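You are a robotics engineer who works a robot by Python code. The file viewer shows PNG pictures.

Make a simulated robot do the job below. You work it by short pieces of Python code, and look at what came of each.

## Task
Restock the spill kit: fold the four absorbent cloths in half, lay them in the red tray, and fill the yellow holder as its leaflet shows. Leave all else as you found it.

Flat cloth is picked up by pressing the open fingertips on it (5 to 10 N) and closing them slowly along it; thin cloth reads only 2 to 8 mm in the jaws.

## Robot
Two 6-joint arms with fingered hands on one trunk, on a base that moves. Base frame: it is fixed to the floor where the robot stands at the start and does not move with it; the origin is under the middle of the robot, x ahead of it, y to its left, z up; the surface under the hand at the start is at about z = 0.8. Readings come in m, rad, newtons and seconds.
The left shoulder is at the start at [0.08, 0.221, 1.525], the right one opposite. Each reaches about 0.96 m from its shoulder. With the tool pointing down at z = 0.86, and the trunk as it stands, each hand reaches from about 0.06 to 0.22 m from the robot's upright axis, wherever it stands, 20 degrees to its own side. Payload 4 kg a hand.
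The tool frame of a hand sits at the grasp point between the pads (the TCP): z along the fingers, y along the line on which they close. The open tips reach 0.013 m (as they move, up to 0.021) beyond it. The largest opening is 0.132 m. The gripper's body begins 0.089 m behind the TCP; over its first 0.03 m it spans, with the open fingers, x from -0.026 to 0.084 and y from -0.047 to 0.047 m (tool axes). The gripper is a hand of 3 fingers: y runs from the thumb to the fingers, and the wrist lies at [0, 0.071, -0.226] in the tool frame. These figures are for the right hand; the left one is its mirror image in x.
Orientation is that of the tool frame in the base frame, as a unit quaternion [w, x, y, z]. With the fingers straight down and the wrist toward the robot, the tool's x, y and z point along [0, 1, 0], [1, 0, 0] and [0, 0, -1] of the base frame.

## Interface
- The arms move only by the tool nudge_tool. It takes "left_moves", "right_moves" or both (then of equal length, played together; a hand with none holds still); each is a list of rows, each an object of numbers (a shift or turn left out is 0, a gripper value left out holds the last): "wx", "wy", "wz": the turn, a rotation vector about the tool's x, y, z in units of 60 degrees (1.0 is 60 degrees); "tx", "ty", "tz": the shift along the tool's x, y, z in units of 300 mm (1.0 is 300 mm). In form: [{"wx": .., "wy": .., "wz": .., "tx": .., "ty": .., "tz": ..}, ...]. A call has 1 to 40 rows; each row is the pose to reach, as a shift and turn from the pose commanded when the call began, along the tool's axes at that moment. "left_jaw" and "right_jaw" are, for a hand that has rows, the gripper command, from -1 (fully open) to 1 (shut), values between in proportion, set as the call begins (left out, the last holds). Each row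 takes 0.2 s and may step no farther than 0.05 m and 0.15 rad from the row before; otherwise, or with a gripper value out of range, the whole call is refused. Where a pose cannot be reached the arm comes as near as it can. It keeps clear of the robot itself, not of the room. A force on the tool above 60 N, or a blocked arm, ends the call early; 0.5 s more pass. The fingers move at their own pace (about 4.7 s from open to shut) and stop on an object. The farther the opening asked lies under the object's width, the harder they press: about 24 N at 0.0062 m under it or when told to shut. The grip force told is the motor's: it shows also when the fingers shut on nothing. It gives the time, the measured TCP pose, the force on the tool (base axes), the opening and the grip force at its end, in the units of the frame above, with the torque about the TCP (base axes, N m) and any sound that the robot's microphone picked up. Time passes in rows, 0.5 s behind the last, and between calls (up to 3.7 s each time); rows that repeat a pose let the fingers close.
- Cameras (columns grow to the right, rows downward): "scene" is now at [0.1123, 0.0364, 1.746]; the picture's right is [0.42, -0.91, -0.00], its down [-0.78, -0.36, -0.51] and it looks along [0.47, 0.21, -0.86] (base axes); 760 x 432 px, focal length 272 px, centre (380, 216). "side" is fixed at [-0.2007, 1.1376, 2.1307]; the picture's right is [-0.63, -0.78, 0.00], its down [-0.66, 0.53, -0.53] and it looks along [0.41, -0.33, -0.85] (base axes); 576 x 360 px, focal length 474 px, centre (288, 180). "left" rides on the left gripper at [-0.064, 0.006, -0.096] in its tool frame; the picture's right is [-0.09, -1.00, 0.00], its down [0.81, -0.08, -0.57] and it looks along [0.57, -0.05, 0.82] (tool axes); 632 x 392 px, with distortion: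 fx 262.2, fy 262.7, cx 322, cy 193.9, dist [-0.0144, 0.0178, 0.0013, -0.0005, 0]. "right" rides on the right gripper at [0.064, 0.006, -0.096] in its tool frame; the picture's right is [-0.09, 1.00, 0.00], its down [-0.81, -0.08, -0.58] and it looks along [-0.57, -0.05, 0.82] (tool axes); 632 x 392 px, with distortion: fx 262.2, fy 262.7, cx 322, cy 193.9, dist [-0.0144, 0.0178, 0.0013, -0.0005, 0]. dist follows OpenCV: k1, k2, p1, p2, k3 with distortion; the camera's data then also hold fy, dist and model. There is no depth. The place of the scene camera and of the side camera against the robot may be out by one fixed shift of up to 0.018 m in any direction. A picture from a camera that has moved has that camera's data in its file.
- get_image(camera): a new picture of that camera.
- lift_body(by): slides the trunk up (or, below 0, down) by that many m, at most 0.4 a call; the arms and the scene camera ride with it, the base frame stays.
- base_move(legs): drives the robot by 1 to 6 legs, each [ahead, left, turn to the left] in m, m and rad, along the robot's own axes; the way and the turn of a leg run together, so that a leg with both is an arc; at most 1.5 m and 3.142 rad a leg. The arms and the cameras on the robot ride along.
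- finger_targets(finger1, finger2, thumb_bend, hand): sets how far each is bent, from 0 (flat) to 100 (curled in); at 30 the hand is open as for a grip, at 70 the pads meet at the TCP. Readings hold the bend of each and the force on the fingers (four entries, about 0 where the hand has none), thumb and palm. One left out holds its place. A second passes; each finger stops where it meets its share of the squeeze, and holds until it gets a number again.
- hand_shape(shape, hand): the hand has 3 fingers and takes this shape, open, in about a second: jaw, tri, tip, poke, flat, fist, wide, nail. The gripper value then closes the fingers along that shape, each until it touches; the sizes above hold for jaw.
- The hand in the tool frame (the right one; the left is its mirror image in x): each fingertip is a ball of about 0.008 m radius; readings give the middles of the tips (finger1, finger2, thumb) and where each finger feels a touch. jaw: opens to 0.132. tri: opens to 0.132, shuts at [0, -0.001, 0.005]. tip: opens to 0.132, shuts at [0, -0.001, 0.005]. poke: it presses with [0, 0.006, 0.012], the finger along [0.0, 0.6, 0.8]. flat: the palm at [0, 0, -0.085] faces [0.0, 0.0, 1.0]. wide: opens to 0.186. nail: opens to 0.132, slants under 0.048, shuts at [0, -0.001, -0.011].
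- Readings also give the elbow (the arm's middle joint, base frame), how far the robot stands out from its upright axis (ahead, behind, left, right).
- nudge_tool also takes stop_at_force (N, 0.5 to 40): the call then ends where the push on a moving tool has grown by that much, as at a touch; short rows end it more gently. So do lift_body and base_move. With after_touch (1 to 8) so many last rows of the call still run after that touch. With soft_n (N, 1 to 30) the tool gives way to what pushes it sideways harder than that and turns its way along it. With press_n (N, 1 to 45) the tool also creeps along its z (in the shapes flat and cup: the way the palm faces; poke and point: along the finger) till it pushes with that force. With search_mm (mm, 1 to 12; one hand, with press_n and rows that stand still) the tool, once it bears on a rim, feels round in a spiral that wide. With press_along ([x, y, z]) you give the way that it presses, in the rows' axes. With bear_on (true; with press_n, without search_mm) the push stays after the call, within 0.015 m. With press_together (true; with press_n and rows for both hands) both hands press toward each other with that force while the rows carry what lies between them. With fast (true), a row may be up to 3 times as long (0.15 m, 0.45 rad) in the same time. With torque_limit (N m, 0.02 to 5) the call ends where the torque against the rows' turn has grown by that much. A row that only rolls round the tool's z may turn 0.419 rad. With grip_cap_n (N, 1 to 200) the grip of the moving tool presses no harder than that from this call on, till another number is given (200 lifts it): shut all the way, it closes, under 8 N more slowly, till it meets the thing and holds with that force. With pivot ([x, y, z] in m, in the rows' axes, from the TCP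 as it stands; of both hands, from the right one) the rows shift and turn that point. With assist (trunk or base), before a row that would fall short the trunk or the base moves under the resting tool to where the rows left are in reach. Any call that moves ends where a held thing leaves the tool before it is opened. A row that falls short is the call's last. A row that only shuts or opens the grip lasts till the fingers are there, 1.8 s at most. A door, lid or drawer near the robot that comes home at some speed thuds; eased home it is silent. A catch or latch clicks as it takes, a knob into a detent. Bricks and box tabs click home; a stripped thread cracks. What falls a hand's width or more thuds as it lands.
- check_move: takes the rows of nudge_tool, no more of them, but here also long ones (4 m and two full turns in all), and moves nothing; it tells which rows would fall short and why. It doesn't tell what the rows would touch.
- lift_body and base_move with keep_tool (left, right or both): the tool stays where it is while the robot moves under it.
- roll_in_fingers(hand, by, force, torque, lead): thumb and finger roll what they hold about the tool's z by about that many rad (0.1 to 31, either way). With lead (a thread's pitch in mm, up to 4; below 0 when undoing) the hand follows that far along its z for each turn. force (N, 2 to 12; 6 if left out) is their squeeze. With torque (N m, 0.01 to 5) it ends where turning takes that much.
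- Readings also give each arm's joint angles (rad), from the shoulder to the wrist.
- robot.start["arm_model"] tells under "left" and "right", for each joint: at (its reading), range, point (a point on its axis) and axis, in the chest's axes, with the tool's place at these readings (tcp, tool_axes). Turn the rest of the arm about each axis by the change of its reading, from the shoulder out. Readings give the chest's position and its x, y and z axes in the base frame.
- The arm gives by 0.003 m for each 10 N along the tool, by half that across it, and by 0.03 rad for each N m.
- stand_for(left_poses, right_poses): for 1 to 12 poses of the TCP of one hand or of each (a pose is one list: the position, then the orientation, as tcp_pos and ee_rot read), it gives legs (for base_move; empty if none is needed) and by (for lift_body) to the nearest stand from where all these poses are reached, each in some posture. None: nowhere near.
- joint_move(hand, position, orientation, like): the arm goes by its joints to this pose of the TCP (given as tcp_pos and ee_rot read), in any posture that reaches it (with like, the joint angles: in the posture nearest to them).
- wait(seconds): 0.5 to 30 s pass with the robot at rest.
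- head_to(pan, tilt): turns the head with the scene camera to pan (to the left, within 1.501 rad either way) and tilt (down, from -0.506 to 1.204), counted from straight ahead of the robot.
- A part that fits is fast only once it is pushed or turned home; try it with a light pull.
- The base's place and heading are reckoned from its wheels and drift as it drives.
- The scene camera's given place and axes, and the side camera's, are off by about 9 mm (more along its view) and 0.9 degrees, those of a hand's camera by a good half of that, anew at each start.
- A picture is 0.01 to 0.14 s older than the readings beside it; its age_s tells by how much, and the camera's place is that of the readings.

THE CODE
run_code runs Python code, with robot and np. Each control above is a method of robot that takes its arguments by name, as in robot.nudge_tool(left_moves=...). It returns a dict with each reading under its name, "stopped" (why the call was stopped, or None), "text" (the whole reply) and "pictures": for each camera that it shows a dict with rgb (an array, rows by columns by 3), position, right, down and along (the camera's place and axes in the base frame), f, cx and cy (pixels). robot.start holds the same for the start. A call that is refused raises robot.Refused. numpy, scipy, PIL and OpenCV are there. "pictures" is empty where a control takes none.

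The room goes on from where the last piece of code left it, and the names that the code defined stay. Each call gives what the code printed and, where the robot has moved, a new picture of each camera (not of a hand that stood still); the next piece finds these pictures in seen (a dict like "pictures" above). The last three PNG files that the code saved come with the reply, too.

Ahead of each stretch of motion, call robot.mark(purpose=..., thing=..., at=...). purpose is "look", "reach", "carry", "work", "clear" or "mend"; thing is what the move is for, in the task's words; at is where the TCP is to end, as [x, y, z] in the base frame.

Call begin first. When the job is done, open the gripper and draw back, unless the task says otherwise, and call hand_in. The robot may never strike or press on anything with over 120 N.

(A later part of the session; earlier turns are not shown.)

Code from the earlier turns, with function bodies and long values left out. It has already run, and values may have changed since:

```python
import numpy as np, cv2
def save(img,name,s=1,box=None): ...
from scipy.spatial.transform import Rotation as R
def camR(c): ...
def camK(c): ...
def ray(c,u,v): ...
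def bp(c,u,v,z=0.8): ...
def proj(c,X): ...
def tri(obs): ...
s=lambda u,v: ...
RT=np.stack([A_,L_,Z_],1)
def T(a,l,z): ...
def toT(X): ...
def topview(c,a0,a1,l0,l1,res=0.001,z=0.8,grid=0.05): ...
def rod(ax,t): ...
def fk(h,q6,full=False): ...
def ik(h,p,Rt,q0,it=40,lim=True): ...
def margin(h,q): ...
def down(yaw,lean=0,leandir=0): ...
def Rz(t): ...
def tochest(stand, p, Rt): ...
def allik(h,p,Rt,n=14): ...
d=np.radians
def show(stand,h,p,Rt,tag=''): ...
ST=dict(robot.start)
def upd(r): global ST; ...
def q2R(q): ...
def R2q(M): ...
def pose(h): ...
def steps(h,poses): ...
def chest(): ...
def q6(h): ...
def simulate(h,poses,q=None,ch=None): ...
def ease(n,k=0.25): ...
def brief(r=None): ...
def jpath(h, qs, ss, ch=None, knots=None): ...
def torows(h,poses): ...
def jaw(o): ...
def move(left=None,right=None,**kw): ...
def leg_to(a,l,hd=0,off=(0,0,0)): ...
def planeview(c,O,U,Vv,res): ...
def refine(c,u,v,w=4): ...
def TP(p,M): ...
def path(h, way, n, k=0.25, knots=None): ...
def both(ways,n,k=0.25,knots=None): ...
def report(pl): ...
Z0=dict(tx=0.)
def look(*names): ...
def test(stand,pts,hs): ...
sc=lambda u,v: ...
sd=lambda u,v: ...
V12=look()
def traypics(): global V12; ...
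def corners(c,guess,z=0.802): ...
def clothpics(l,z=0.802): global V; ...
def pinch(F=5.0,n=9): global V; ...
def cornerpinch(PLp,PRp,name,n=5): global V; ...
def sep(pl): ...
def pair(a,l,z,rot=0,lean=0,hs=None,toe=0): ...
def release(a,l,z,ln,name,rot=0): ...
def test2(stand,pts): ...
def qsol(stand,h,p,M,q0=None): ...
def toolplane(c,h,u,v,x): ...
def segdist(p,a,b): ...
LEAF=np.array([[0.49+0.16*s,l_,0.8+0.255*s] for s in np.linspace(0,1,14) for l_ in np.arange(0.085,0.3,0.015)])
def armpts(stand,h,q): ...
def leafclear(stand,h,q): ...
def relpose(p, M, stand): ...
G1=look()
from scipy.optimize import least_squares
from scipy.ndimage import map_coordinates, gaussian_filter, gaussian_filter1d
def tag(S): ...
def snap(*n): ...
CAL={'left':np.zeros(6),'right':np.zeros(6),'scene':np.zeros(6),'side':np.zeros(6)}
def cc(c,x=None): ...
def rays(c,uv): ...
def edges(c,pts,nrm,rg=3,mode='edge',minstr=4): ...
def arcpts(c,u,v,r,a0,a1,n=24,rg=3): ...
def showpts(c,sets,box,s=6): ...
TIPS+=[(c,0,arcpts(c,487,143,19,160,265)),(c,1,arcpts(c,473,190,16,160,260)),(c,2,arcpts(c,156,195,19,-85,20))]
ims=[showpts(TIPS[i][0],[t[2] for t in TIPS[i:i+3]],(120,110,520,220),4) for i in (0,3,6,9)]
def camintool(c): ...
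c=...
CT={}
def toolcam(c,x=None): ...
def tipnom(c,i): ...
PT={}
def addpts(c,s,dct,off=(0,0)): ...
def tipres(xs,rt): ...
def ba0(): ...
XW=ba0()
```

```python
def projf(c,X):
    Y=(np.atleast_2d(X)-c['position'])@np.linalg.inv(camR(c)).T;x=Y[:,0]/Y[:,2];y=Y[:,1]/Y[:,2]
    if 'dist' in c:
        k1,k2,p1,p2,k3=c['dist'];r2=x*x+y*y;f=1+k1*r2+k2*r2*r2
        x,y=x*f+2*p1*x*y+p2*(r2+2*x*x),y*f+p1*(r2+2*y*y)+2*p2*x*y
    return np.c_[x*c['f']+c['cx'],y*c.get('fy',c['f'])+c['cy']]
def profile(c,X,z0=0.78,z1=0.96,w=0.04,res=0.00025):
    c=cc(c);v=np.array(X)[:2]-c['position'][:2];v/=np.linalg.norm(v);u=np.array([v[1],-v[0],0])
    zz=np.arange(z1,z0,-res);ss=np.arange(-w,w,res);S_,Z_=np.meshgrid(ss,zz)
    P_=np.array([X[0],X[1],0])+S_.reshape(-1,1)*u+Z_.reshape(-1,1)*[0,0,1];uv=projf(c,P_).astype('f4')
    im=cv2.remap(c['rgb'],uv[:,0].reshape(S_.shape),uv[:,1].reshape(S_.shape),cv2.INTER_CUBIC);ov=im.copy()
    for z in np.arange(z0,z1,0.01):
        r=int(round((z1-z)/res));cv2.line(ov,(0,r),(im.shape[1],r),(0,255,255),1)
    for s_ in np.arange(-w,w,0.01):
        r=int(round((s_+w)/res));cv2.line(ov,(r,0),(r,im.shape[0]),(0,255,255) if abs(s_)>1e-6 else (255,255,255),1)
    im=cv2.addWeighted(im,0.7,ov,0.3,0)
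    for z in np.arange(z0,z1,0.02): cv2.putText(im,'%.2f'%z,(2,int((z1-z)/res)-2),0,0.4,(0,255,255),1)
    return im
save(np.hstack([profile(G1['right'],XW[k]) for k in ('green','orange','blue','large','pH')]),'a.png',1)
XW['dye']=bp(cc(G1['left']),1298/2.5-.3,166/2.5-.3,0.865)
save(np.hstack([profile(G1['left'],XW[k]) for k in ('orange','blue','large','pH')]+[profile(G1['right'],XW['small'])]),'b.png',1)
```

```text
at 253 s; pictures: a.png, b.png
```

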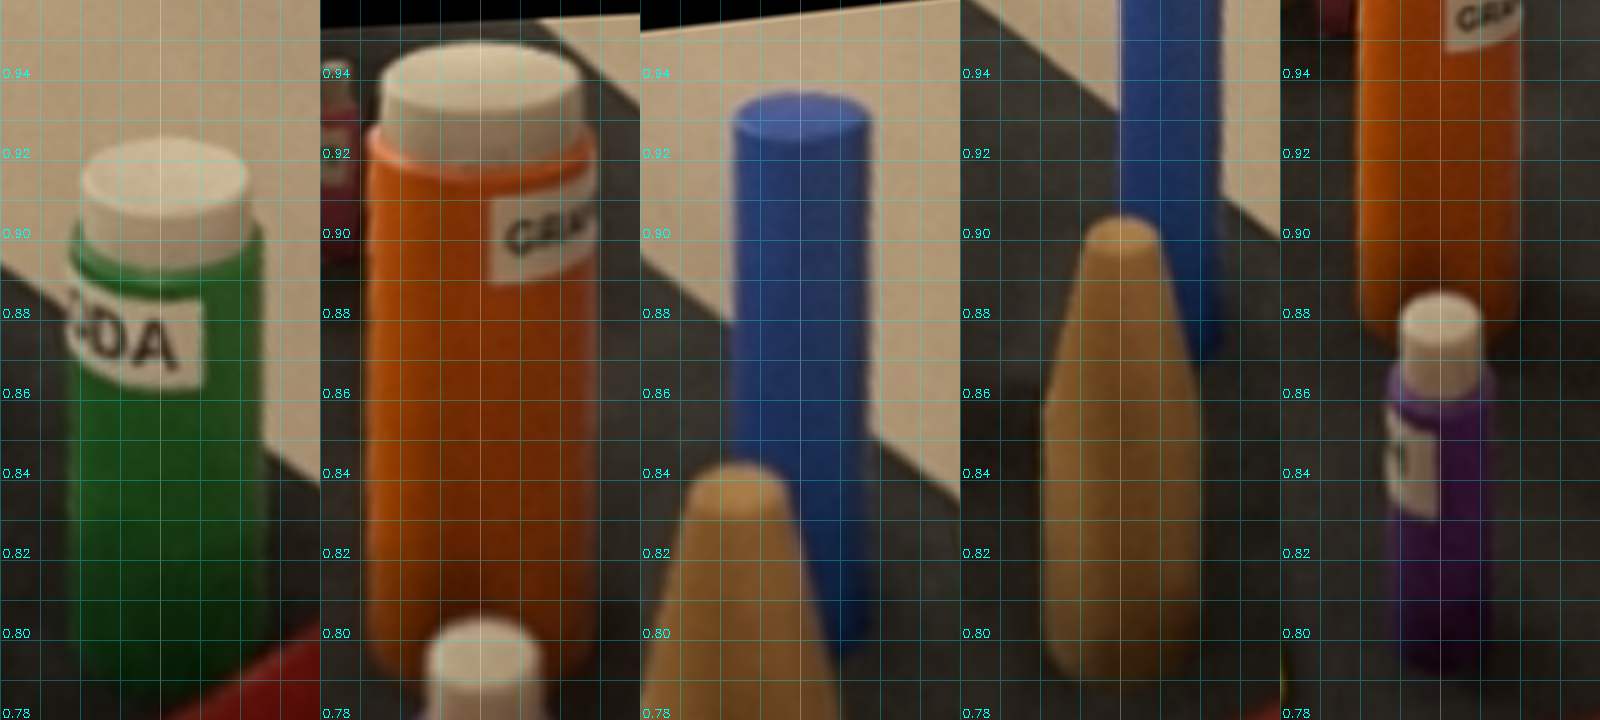

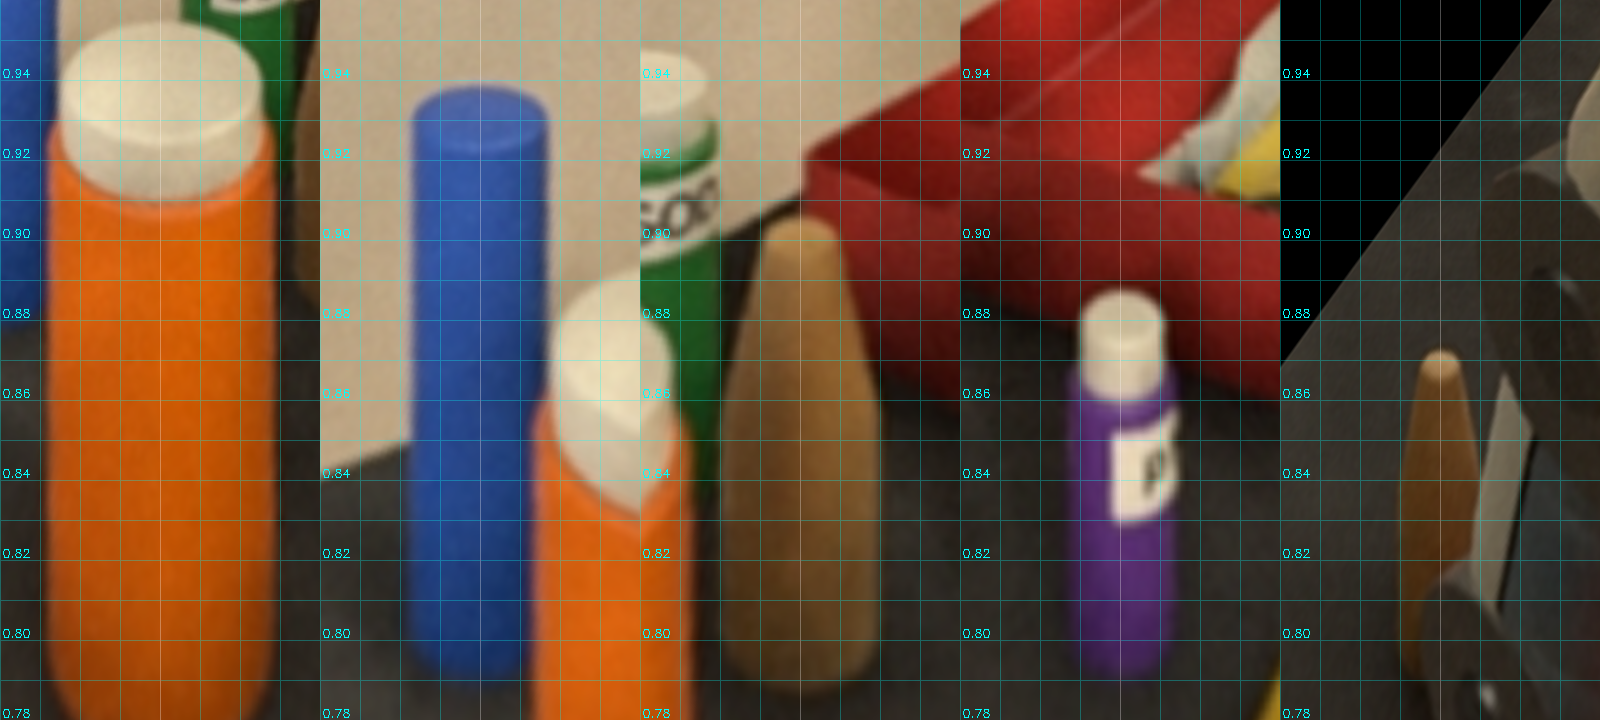

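```python
IT={ # a,l,top z,r body, z where the body ends, r top
'green':[*toT(XW['green'])[:2],0.915,0.024,0.901,0.021],'orange':[*toT(XW['orange'])[:2],0.940,0.028,0.926,0.025],'blue':[*toT(XW['blue'])[:2],0.930,0.017,0.93,0.017],
'large':[*toT(XW['large'])[:2],0.901,0.020,0.855,0.009],'pH':[*toT(XW['pH'])[:2],0.880,0.013,0.866,0.010],'small':[*toT(XW['small'])[:2],0.868,0.0105,0.838,0.005],
'dye':[*toT(XW['dye'])[:2],0.868,0.010,0.856,0.007],'medium':[0.765,0.06,0.886,0.016,0.847,0.007],'red':[0.79,0.16,0.885,0.021,0.87,0.018]}
ZB={k:0.801 for k in IT}
SK={'orange':(0.633,-0.032),'green':tuple(toT(XW['s_green'])[:2]),'red':tuple(toT(XW['s_red'])[:2]),'blue':tuple(toT(XW['s_blue'])[:2]),'large':(0.549,-0.02),'medium':(0.551,-0.093),'small':tuple(toT(XW['s_small'])[:2]),'pH':(0.556,-0.238),'dye':(0.558,-0.311)}
def handsph(o,h='left'):
    yt=o/2+0.0083;k=np.clip(o/0.132,0,1);S_=[]
    def chain(pp):
        for a,b in zip(pp,pp[1:]):
            for t in np.linspace(0,1,4): S_.append(np.array(a)*(1-t)+np.array(b)*t)
    ym=np.interp(o,[0,0.041,0.085,0.132],[0.052,0.061,0.068,0.071])
    chain([(0,-yt,0.004,.0085),(0,-(yt+0.013*(1-k)),-0.015,.0095),(0,-ym,-0.042,.016),(0,-0.035,-0.10,.018)])
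    yf=np.interp(o,[0,0.041,0.085,0.132],[0.044,0.054,0.064,0.069])
    for x in (-0.012,0.012): chain([(x,yt,0.005,.0085),(x,yt+0.019*(1-k),-0.002-0.012*k,.012),(x,yf,-0.04,.016),(x,0.03,-0.10,.016)])
    s_=-1 if h=='left' else 1
    S_+=[(0,0,-0.13,0.045),(s_*0.066,0.006,-0.108,0.02),(s_*0.04,0.006,-0.115,0.02),(0,0.03,-0.18,0.045),(0,0.071,-0.226,0.06)]
    return np.array(S_)
def objsph(k):
    a,l,zt,r,zb,rt_=IT[k];zz=np.linspace(ZB[k],zt,16);return zz,np.interp(zz,[ZB[k],zb,zt],[r,r,rt_] if k in('large','medium','small') else [r,r,r])
def clear(poses,o,held=None,skip=(),h='left'):
    # held=(name,TCP height above its bottom)
    S_=handsph(o,h);res={}
    for p,M in poses:
        pT=RT.T@p;C=pT+S_[:,:3]@(RT.T@M).T;rr=S_[:,3]
        for k in IT:
            if k in skip or (held and k==held[0]): continue
            zz,r_=objsph(k);rho=np.hypot(C[:,0]-IT[k][0],C[:,1]-IT[k][1])
            dd=(np.hypot(np.maximum(rho[:,None]-r_,0),C[:,2:3]-zz).min(1)-rr).min()
            if held:
                gap=np.hypot(pT[0]-IT[k][0],pT[1]-IT[k][1])-IT[k][3]-IT[held[0]][3];dd=min(dd,np.hypot(max(gap,0),max(pT[2]-held[1]-IT[k][2],0)))
            res[k]=min(res.get(k,9),dd)
        res['leaf']=min(res.get('leaf',9),(np.linalg.norm(C[:,None]-LEAF,axis=2).min(1)-rr).min())
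    return {k:round(float(v),3) for k,v in res.items() if v<0.04}
def yoff(r): 
    R_=r+0.0082;return ((r+0.0085)-np.sqrt(R_**2-0.012**2))/2-0.0005
def gpose(al,z,yaw,r,lean=0):
    M=down(d(yaw));return TP(np.array([al[0],al[1],z])-M[:,1]*yoff(r),M)
def rep(pl,o,held=None,skip=(),h='left'):
    report({h:pl});so=simulate(h,pl);print('  clear',clear(pl,o,held,skip,h),'forearm-leaflet',round(min(min(segdist(x,RT.T@s_[2][3],RT.T@s_[2][4]) for x in LEAF[::2]) for s_ in so),3))
    return max(x[1] for x in so)<0.001
print(IT)
pl=path('left',[TP((0.76,-0.225,1.005),down(d(-144),d(5))),gpose(IT['green'],0.962,-140,0.024)],16,k=0.3)
print(clear([gpose(IT['green'],0.89,-140,0.024)],0.075))
if rep(pl,0.085):
    robot.mark(purpose='reach',thing='green SODA bottle',at=gpose(IT['green'],0.89,-140,0.024)[0].tolist())
    move(left=pl,left_jaw=jaw(0.074));brief();G2=snap()
    save(G2['left']['rgb'],'a.png',2.5)
```

```text
{'green': [np.float64(0.8823579440550635), np.float64(-0.3390933024462209), 0.915, 0.024, 0.901, 0.021], 'orange': [np.float64(0.7650071045950956), np.float64(-0.20702116555953504), 0.94, 0.028, 0.926, 0.025], 'blue': [np.float64(0.8796815733331628), np.float64(-0.227817470151818), 0.93, 0.017, 0.93, 0.017], 'large': [np.float64(0.8092608156065451), np.float64(-0.3277723408468581), 0.901, 0.02, 0.855, 0.009], 'pH': [np.float64(0.729474678915576), np.float64(-0.3341188950486452), 0.88, 0.013, 0.866, 0.01], 'small': [np.float64(0.47982507477956404), np.float64(-0.4402898427852608), 0.868, 0.0105, 0.838, 0.005], 'dye': [np.float64(0.7798073929500713), np.float64(0.019564287646881194), 0.868, 0.01, 0.856, 0.007], 'medium': [0.765, 0.06, 0.886, 0.016, 0.847, 0.007], 'red': [0.79, 0.16, 0.885, 0.021, 0.87, 0.018]}
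{'green': 0.014, 'large': 0.021}
left steps [0.029 0.019] err 0.0 margin [1.47 1.   0.16 2.26 0.38 0.32] elbow z 1.024 q5 -1.47
  clear {} forearm-leaflet 0.308
t 256.5 stopped None base [0.423, -0.0222, 1.06] chest z 1.4003
  left T [ 0.8833 -0.3394  0.9618] F [-0.1, 1.3, 2.8] open 0.0742 grip 0.1 q [-0.4    0.668  1.187 -0.607 -1.496 -2.124]
  right T [ 0.6736 -0.6027  1.0009] F [0.1, -1.0, -0.7] open 0.1312 grip 0.2 q [-0.047 -0.031  2.32  -0.236 -1.532 -2.854]
at 257 s; pictures: scene, left, side, a.png
```

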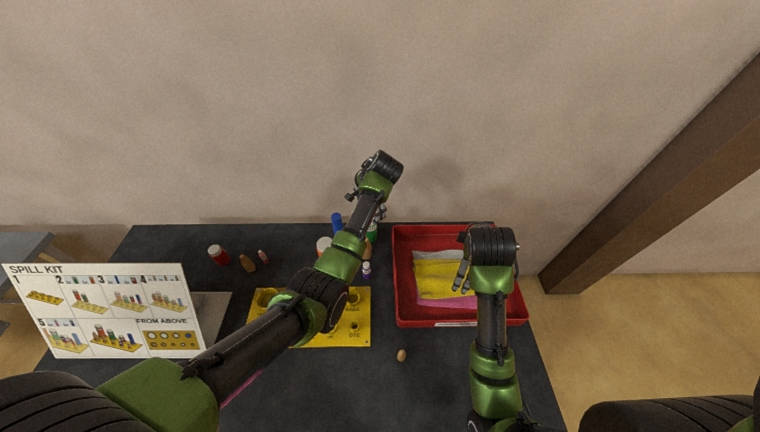

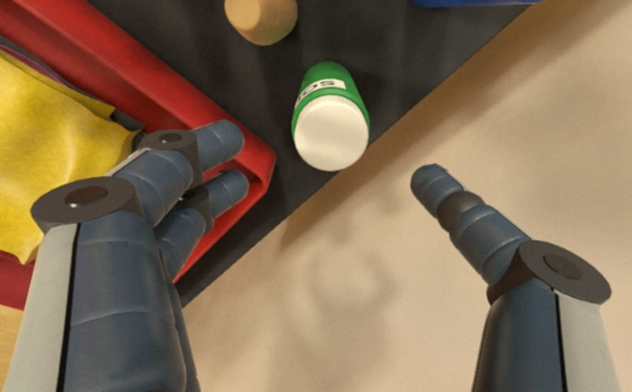

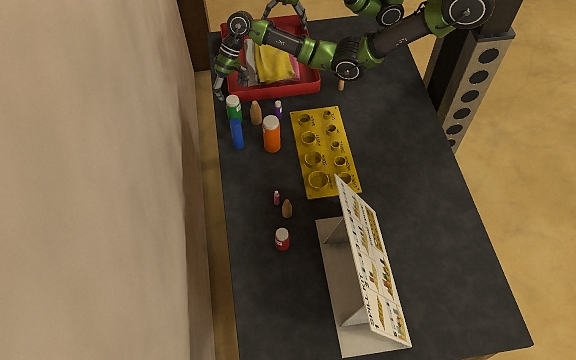

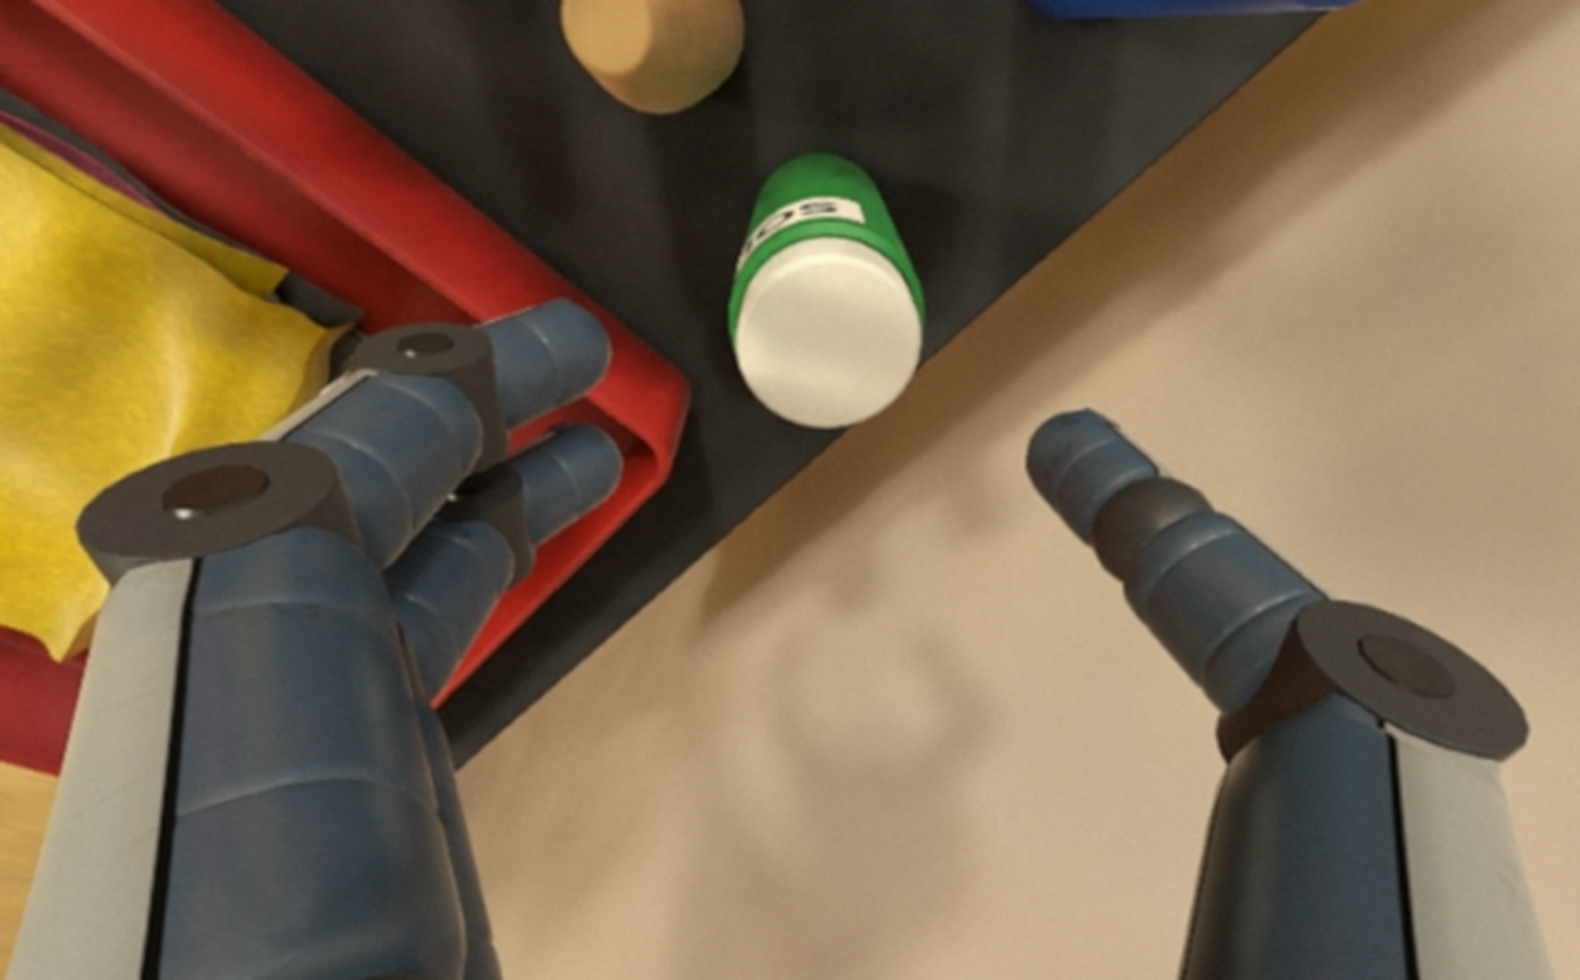

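```python
def circ(al,z,r,n=48):
    th=np.linspace(0,2*np.pi,n,endpoint=False);return np.c_[al[0]+r*np.cos(th),al[1]+r*np.sin(th),np.full(n,z)]@RT.T
def objcurves(k):
    a,l,zt,r,zb,rt_=IT[k];return [circ((a,l),zt,rt_),circ((a,l),zb,r),circ((a,l),ZB[k],r)]
c=cc(G2['left'])
save(showpts(c,[projf(c,x) for k in('green','large') for x in objcurves(k)],(200,0,400,190),6),'a.png',1)
save(G2['scene']['rgb'],'b.png',8,(190,230,390,360))
print('green top in left:',projf(c,XW['green']),'large',projf(c,XW['large']))
```

```text
green top in left: [[325.938  134.2093]] large [[236.978    5.5986]]
at 257 s; pictures: a.png, b.png
```

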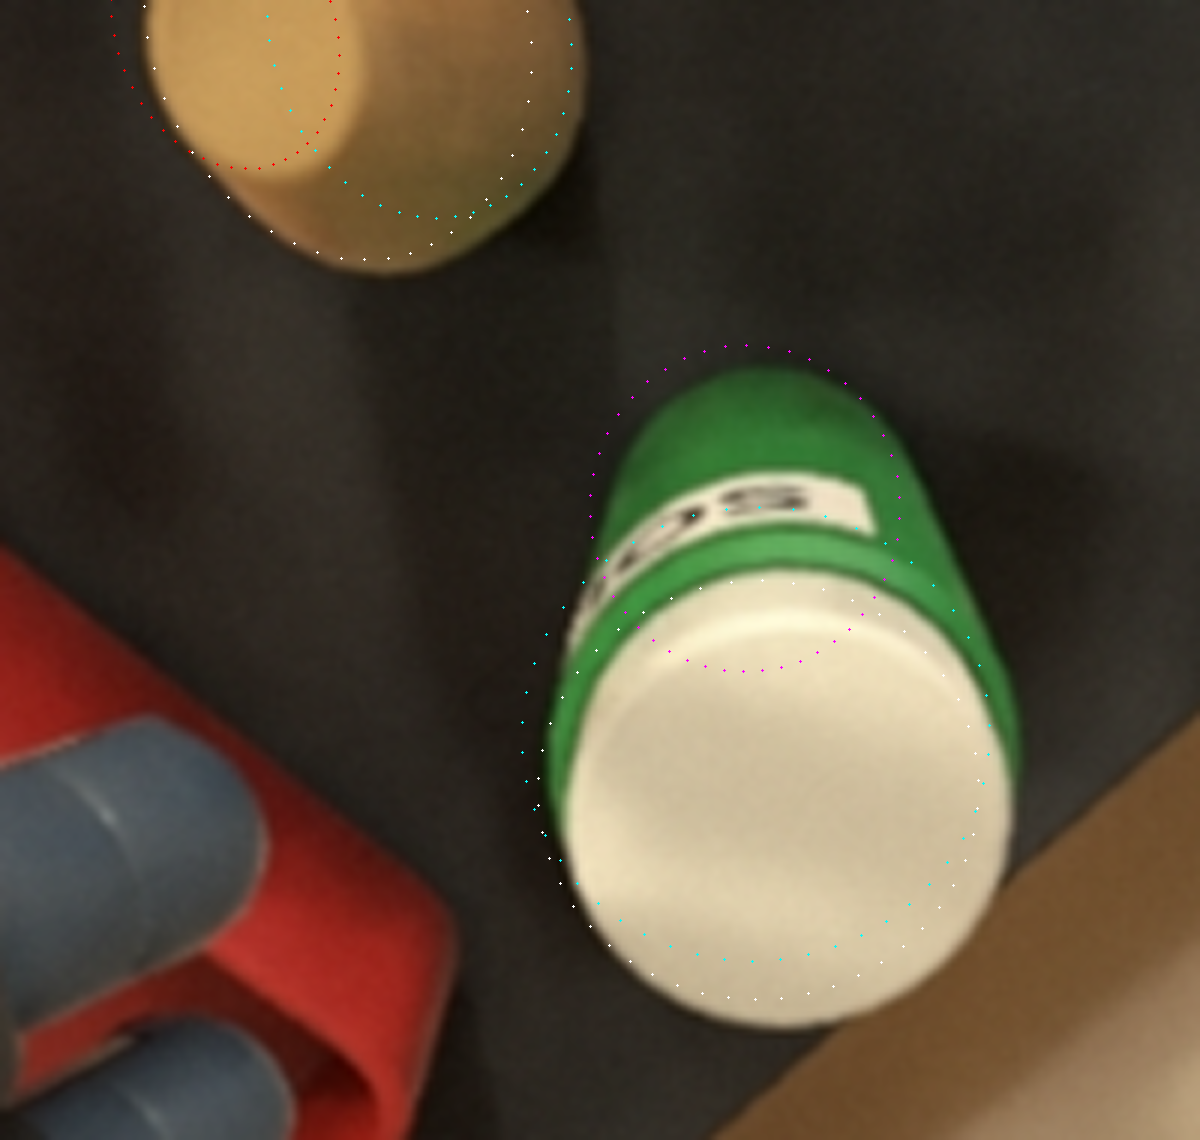

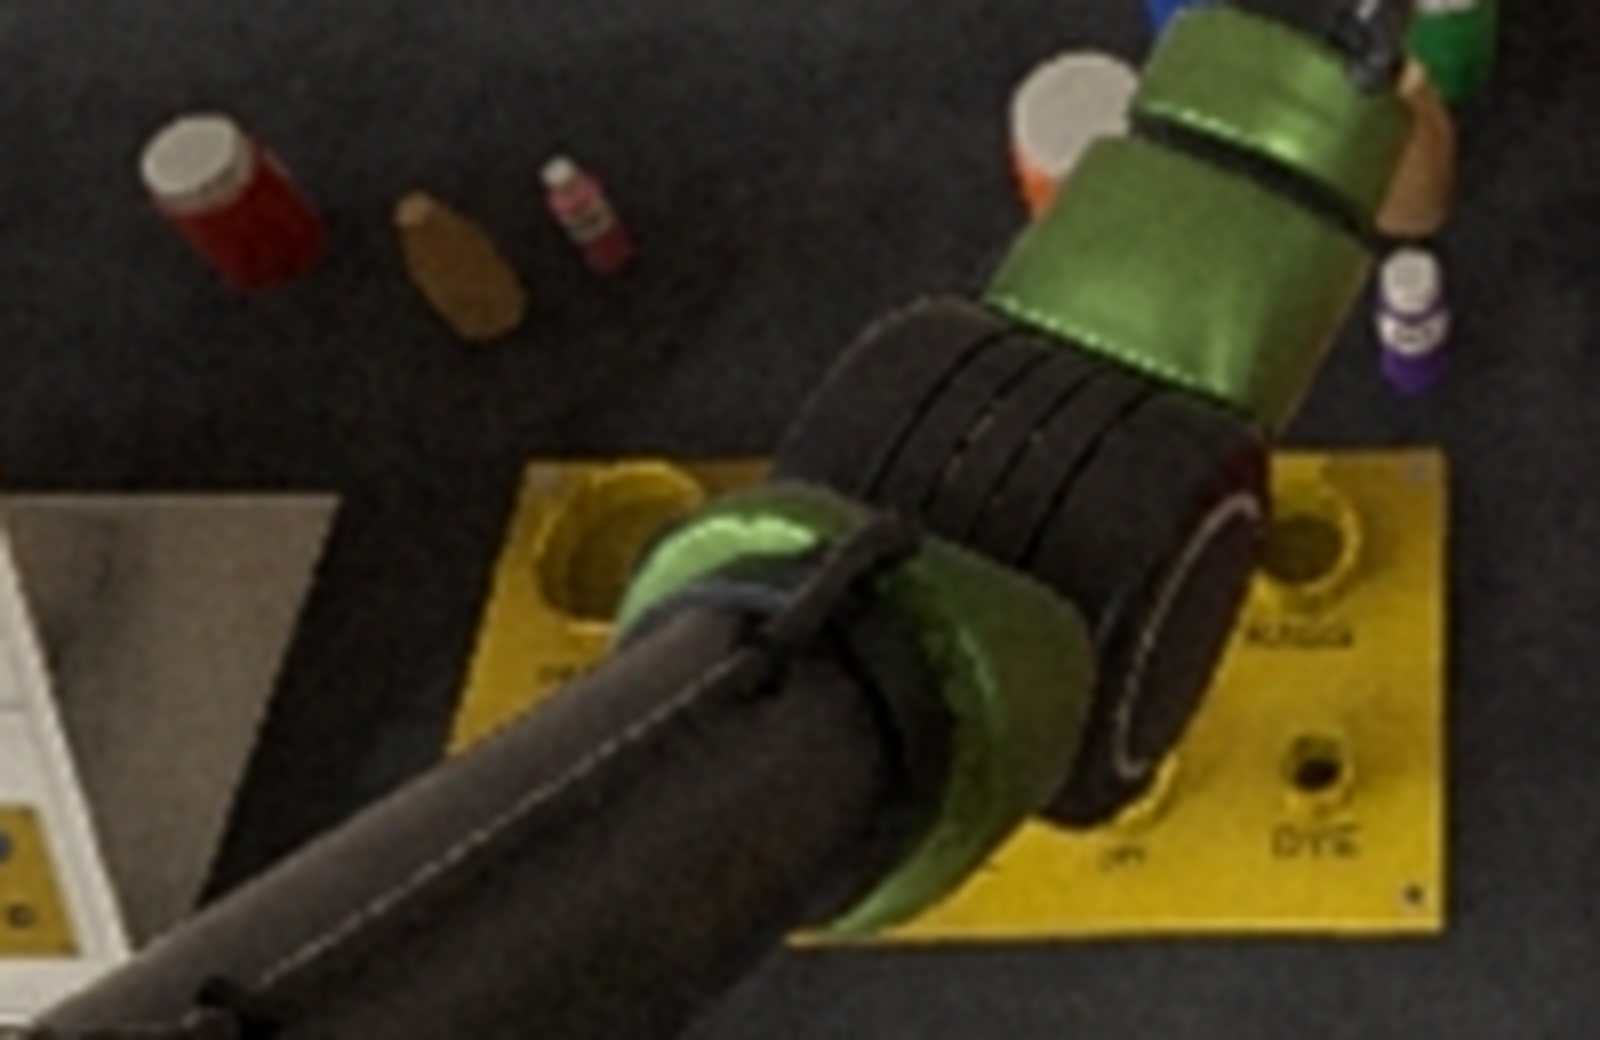

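```python
addpts(G2['left'],6,dict(green=(788,820),large=(256,62)),off=(200,0))
addpts(G2['scene'],8,dict(dye=(560,170),screwFR=(1415,471),pH=(1410,272)),off=(190,230))
c=G2['left'];TIPS+=[(c,0,arcpts(c,226,137,18,-70,70)),(c,1,arcpts(c,232,185,16,-70,70)),(c,2,arcpts(c,428,183,17,130,255))]
RING=[]  # (camera, key, edge points): horizontal circles
RAD={}
VOFF={}
def vc(c,x=None,vo=None):
    o=cc(c,x);vo=VOFF.get(id(c),np.zeros(6)) if vo is None else vo
    o['position']=o['position']+vo[:3];M=R.from_rotvec(vo[3:]).as_matrix()@camR(o);o['right'],o['down'],o['along']=M.T;return o
def ba(verbose=True):
    global XW
    keys=[k for k in PT if len(PT[k])>1 or k in RAD]+[k for k in RAD if k not in PT]
    X0=np.array([XW[k] if k in XW else tri([(cc(c),u,v) for c,u,v in PT[k]])[0] for k in keys]);names=['left','right','scene']
    views={id(c):c for k in keys for c,u,v in PT.get(k,[]) if c['name']!='scene'};views.update({id(c):c for c,k,e in RING if c['name']!='scene'});vid=list(views);rk=list(RAD)
    nv=len(vid);n1=20+6*nv;n2=n1+len(rk)
    def unpack(x): return {n:x[6*i:6*i+6] for i,n in enumerate(names)},x[18:20],dict(zip(vid,x[20:n1].reshape(-1,6))),dict(zip(rk,x[n1:n2])),dict(zip(keys,x[n2:].reshape(-1,3)))
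    def f(x,det=False):
        xs,rt,vo,rad,X=unpack(x);r=[tipres(xs,rt),(rt-0.0082)/0.0004];cache={}
        def cam(c):
            if id(c) not in cache: cache[id(c)]=vc(c,xs[c['name']],vo.get(id(c),np.zeros(6)))
            return cache[id(c)]
        for n in names: r.append(xs[n]/(np.r_[[0.003]*3,[0.005]*3]*(2.5 if n=='scene' else 1)))
        for i in vid: r.append(vo[i]/np.r_[[0.0005]*3,[0.0012]*3])
        for k in keys:
            for c,u,v in PT.get(k,[]): r.append((projf(cam(c),X[k])[0]-[u,v])/0.6)
        for c,k,e in RING:
            kc=cam(c);D=rays(kc,e);t=(X[k][2]-kc['position'][2])/D[:,2];Q=kc['position']+D*t[:,None]
            rr=(np.linalg.norm(Q[:,:2]-X[k][:2],axis=1)-rad[k])/t*262
            r.append(rr/0.5/np.sqrt(max(len(e)/5,1)))
            if det: print('   ring',k,c['name'],len(e),'rms %.2f'%np.sqrt(np.mean(rr**2)))
        zs=[X[k][2] for k in keys if k.startswith('s_')];r.append((np.array(zs)-np.mean(zs))/0.0002)
        return np.concatenate(r)
    x0=np.r_[np.concatenate([CAL[n] for n in names]),0.008,0.008,np.concatenate([VOFF.get(i,np.zeros(6)) for i in vid]),[RAD[k] for k in rk],X0.ravel()]
    s_=least_squares(f,x0,x_scale=0.002,loss='soft_l1',max_nfev=25)
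    xs,rt,vo,rad,X=unpack(s_.x);sd=np.sqrt(np.diag(np.linalg.pinv(s_.jac.T@s_.jac)))
    for i,n in enumerate(names): CAL[n]=xs[n];print(n,(xs[n]*1000).round(1),(sd[6*i:6*i+6]*1000).round(1))
    VOFF.update(vo);RAD.update(rad);XW.update(X);print('rt',rt,'cost %.1f'%s_.cost,'view offs mm',[round(float(np.linalg.norm(v[:3])*1000),1) for v in vo.values()])
    if verbose:
        for j,k in enumerate(keys): print(k,toT(X[k]).round(4),(sd[n2+3*j:n2+3*j+3]*1000).round(1),round(RAD.get(k,0),4),[(projf(vc(c),X[k])[0]-[u,v]).round(1).tolist() for c,u,v in PT.get(k,[])])
        f(s_.x,True)
def ringpts(c,k,r=None,mode='ridge',rg=2.5,sel=None,n=48,X=None,minstr=2):
    kc=vc(c);X=XW[k] if X is None else X;C=circ(toT(X)[:2],X[2],r or RAD[k],n);uv=projf(kc,C);t=np.roll(uv,-1,0)-np.roll(uv,1,0);N=np.c_[t[:,1],-t[:,0]];N/=np.linalg.norm(N,axis=1)[:,None]
    e,st=edges(c,uv,N,rg,mode,minstr);ok=st>0
    if sel is not None: ok&=sel(uv)
    return e[ok]
ba()
```

```text
left [-3.8  3.2  1.6 -5.7  7.  -2.2] [0.5 0.5 0.5 4.  3.4 2.4]
right [ 3.6  0.5 -0.8  2.9  0.6 -1.4] [0.5 0.4 0.5 3.3 3.  2.3]
scene [  2.   -2.8 -13.1   4.5   4.   -5.3] [5.6 6.2 3.4 7.  6.2 4.5]
rt [0.0081 0.0085] cost 33.6 view offs mm [0.5, 0.1, 0.4]
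green [ 0.8847 -0.3381  0.9147] [0.7 0.8 1.4] 0 [[0.5, -0.1], [-0.2, 0.0], [-0.2, -0.1], [-0.2, -0.1]]
orange [ 0.7662 -0.2066  0.9395] [1.  0.9 1.2] 0 [[0.0, 0.1], [-0.0, -0.1], [-0.2, 0.1]]
blue [ 0.8813 -0.2271  0.9301] [1.1 1.2 1.4] 0 [[-0.0, 0.0], [-0.0, -0.0], [-0.1, 0.1]]
pH [ 0.7306 -0.3338  0.8798] [1.  0.9 1.3] 0 [[0.1, 0.0], [0.0, 0.0], [-0.0, 0.1], [0.1, 0.1]]
large [ 0.8109 -0.3275  0.9009] [0.6 0.8 1.2] 0 [[0.2, 0.0], [-0.1, -0.1], [0.5, -0.3], [-0.0, -0.1]]
small [ 0.4807 -0.4405  0.8683] [1.1 0.9 1.2] 0 [[0.0, 0.0], [-0.0, 0.0], [0.0, 0.1]]
dye [0.7782 0.0202 0.8672] [1.3 6.5 6.7] 0 [[0.0, 0.0], [0.1, 0.1]]
screwFR [ 0.6782 -0.3361  0.8089] [1.  1.  1.5] 0 [[-0.0, -0.1], [-0.0, 0.1], [0.0, -0.3], [0.2, 0.3]]
s_green [ 0.6361 -0.1187  0.83  ] [0.9 1.  1.5] 0 [[0.2, 0.3], [1.0, -0.2], [-0.6, -0.0]]
s_red [ 0.6399 -0.2062  0.83  ] [1.  1.  1.5] 0 [[-0.2, -0.3], [-0.4, -0.1], [0.1, -0.1]]
s_small [ 0.5538 -0.1654  0.83  ] [0.9 1.  1.5] 0 [[-0.0, 0.0], [-0.1, -0.0]]
s_blue [ 0.6424 -0.2942  0.83  ] [1.3 1.3 1.5] 0 [[0.1, 0.1], [0.2, -0.1]]
at 257 s; pictures: none, as the robot has not moved
```

```python
def sync():
    for k in IT:
        if k in XW and ZB[k]<0.803: IT[k][:2]=toT(XW[k])[:2]
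        if 's_'+k in XW: SK[k]=tuple(toT(XW['s_'+k])[:2])
sync()
def tips(h='left'): print('  tips',np.array(ST[h+'_fingertips']).tolist(),'forces',ST[h+'_finger forces'],'torque',ST[h+'_ft_torque'],[l for l in ST['text'].split('\n') if 'touch' in l])
pl=path('left',[gpose(IT['green'],0.890,-140,0.024)],7,k=0.4)
if rep(pl,0.074):
    move(left=pl,left_jaw=jaw(0.064));brief()
    upd(robot.nudge_tool(left_moves=[Z0],left_jaw=1,grip_cap_n=14));brief();tips()
    G3=snap();save(G3['left']['rgb'],'a.png',2.5);save(G3['right']['rgb'],'b.png',4,(150,200,450,392))
```

```text
left steps [0.015 0.001] err 0.0 margin [1.47 1.49 0.93 2.24 0.54 0.89] elbow z 1.13 q5 -1.32
  clear {'green': 0.013, 'large': 0.021} forearm-leaflet 0.388
t 258.6 stopped None base [0.423, -0.0222, 1.06] chest z 1.4003
  left T [ 0.8851 -0.338   0.8898] F [0.7, 1.3, 2.5] open 0.0632 grip 0.1 q [-0.394  0.656  1.    -0.62  -1.333 -2.004]
  right T [ 0.6734 -0.6026  1.001 ] F [0.1, -0.9, -0.4] open 0.1312 grip 0.1 q [-0.047 -0.031  2.32  -0.236 -1.532 -2.854]
t 260.2 stopped None base [0.423, -0.0222, 1.06] chest z 1.4003
  left T [ 0.8851 -0.3379  0.8892] F [0.8, 1.1, 2.6] open 0.0422 grip 14.4 q [-0.394  0.656  0.998 -0.62  -1.332 -2.004]
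  right T [ 0.6737 -0.6026  1.0008] F [0.0, -1.2, -0.4] open 0.1312 grip 0.0 q [-0.047 -0.031  2.32  -0.236 -1.532 -2.854]
  tips [[-0.0121, 0.0285, 0.0052], [0.0121, 0.0288, 0.0049], [-0.0003, -0.0296, 0.0028]] forces [5.5, 7.0, 0.0, 0.0, 12.2, 0.0] torque [-0.34, 0.11, 0.0] ['left_touch: [[-0.0094, 0.023, 0.0045], [0.0092, 0.0241, 0.0047], [0.0007, -0.0246, 0.003]]']
at 260 s; pictures: scene, left, side, a.png, b.png
```

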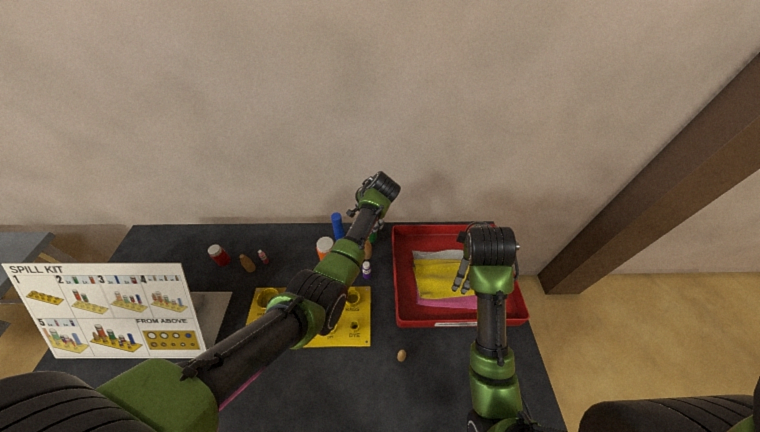

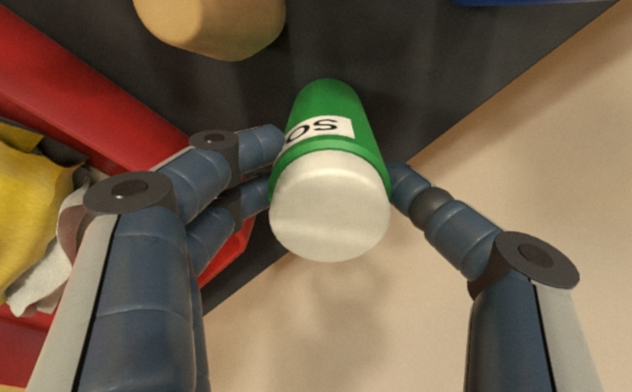

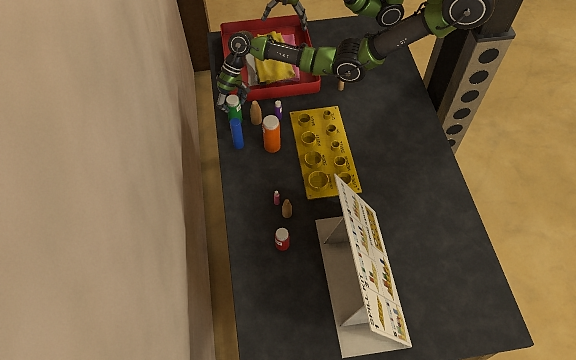

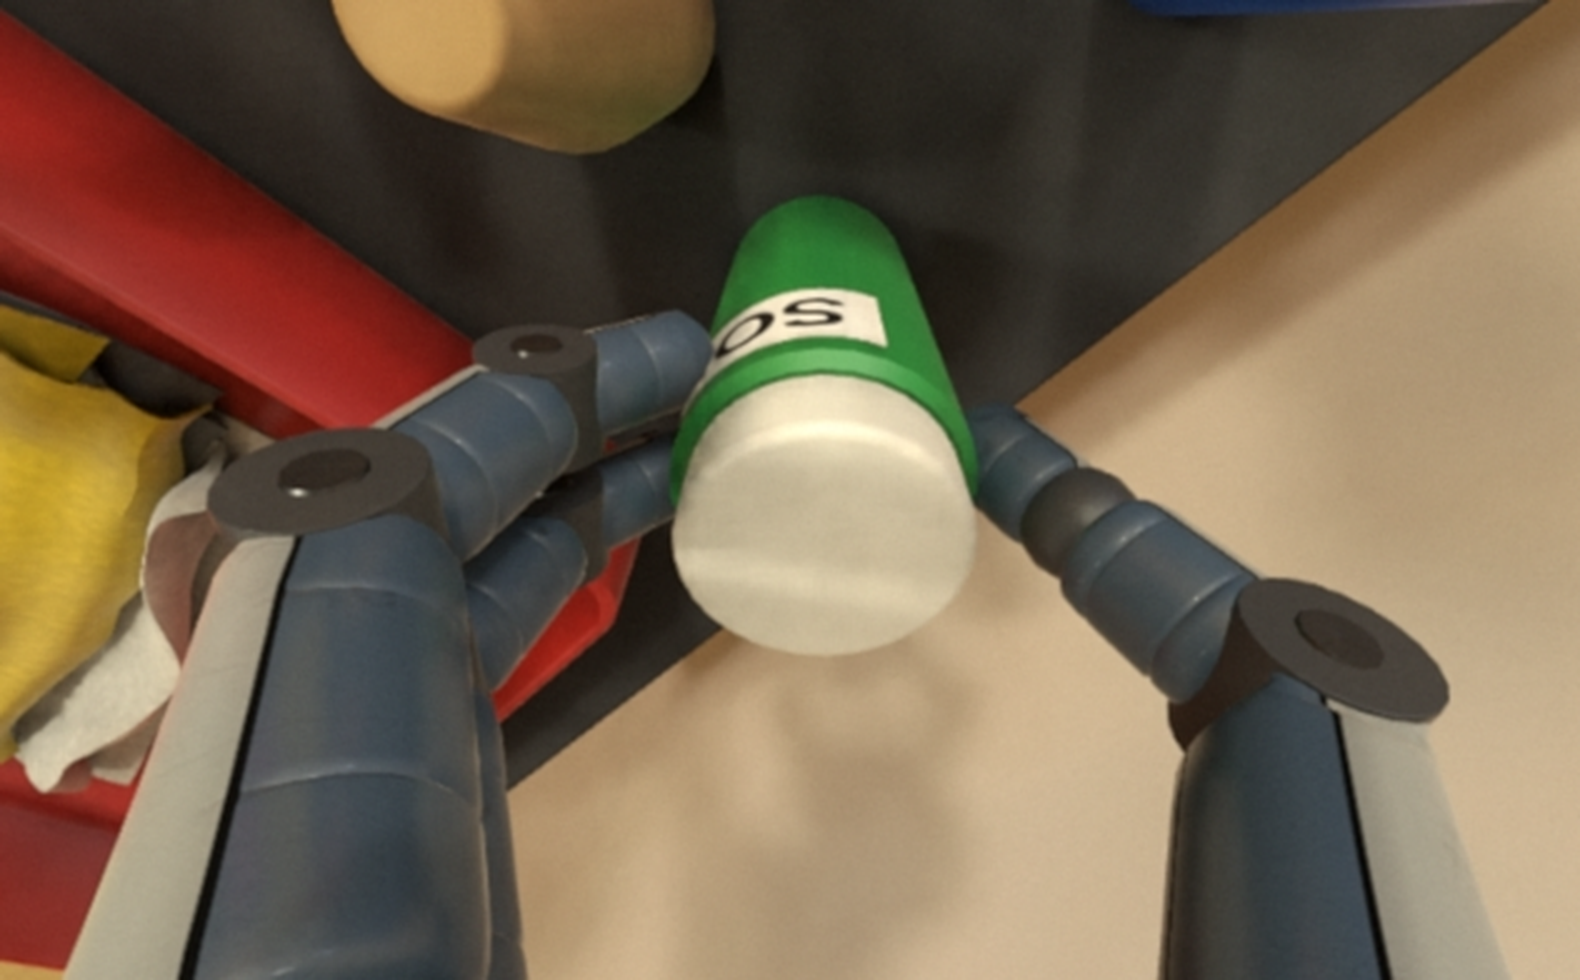

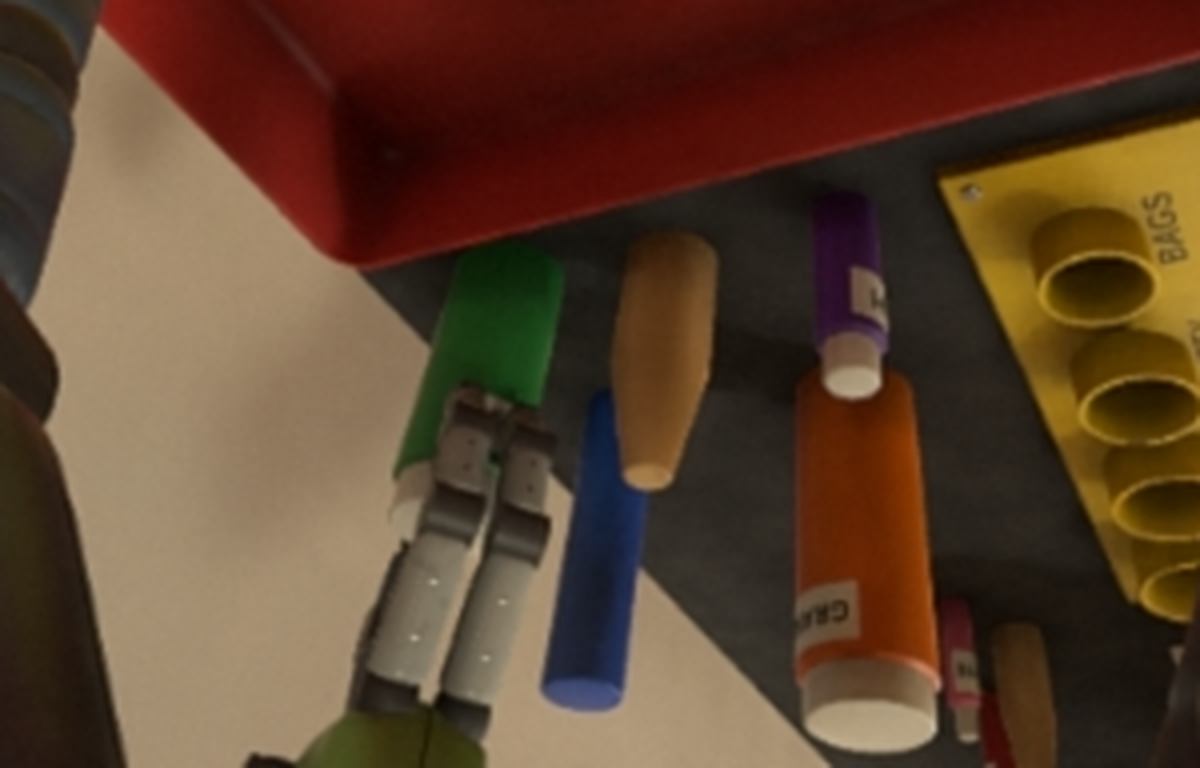

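```python
RAD.update(s_green=0.0295,s_red=0.0255,s_blue=0.022,s_small=0.016)
for k,r_ in (('orange',0.0335),('medium',0.021),('pH',0.0185),('dye',0.014)):
    RAD['s_'+k]=r_;XW['s_'+k]=T(*SK[k],0.83)
addpts(G1['scene'],8,dict(s_medium=(658,1009),s_pH=(1046,1003),s_dye=(1239,999)),off=(200,200))
for k in ('medium','pH','dye'):
    c,u,v=PT['s_'+k][0];XW['s_'+k]=bp(cc(c),u,v,0.83)
c=G1['left'];sets=[];kc=vc(c)
save(showpts(c,[projf(kc,circ(toT(XW[k])[:2],0.83,RAD[k])) for k in RAD],(130,0,410,230),6),'a.png',1)
c=G1['right'];kc=vc(c)
save(showpts(c,[projf(kc,circ(toT(XW[k])[:2],0.83,RAD[k])) for k in RAD],(380,230,480,370),8),'b.png',1)
```

```text
at 260 s; pictures: a.png, b.png
```

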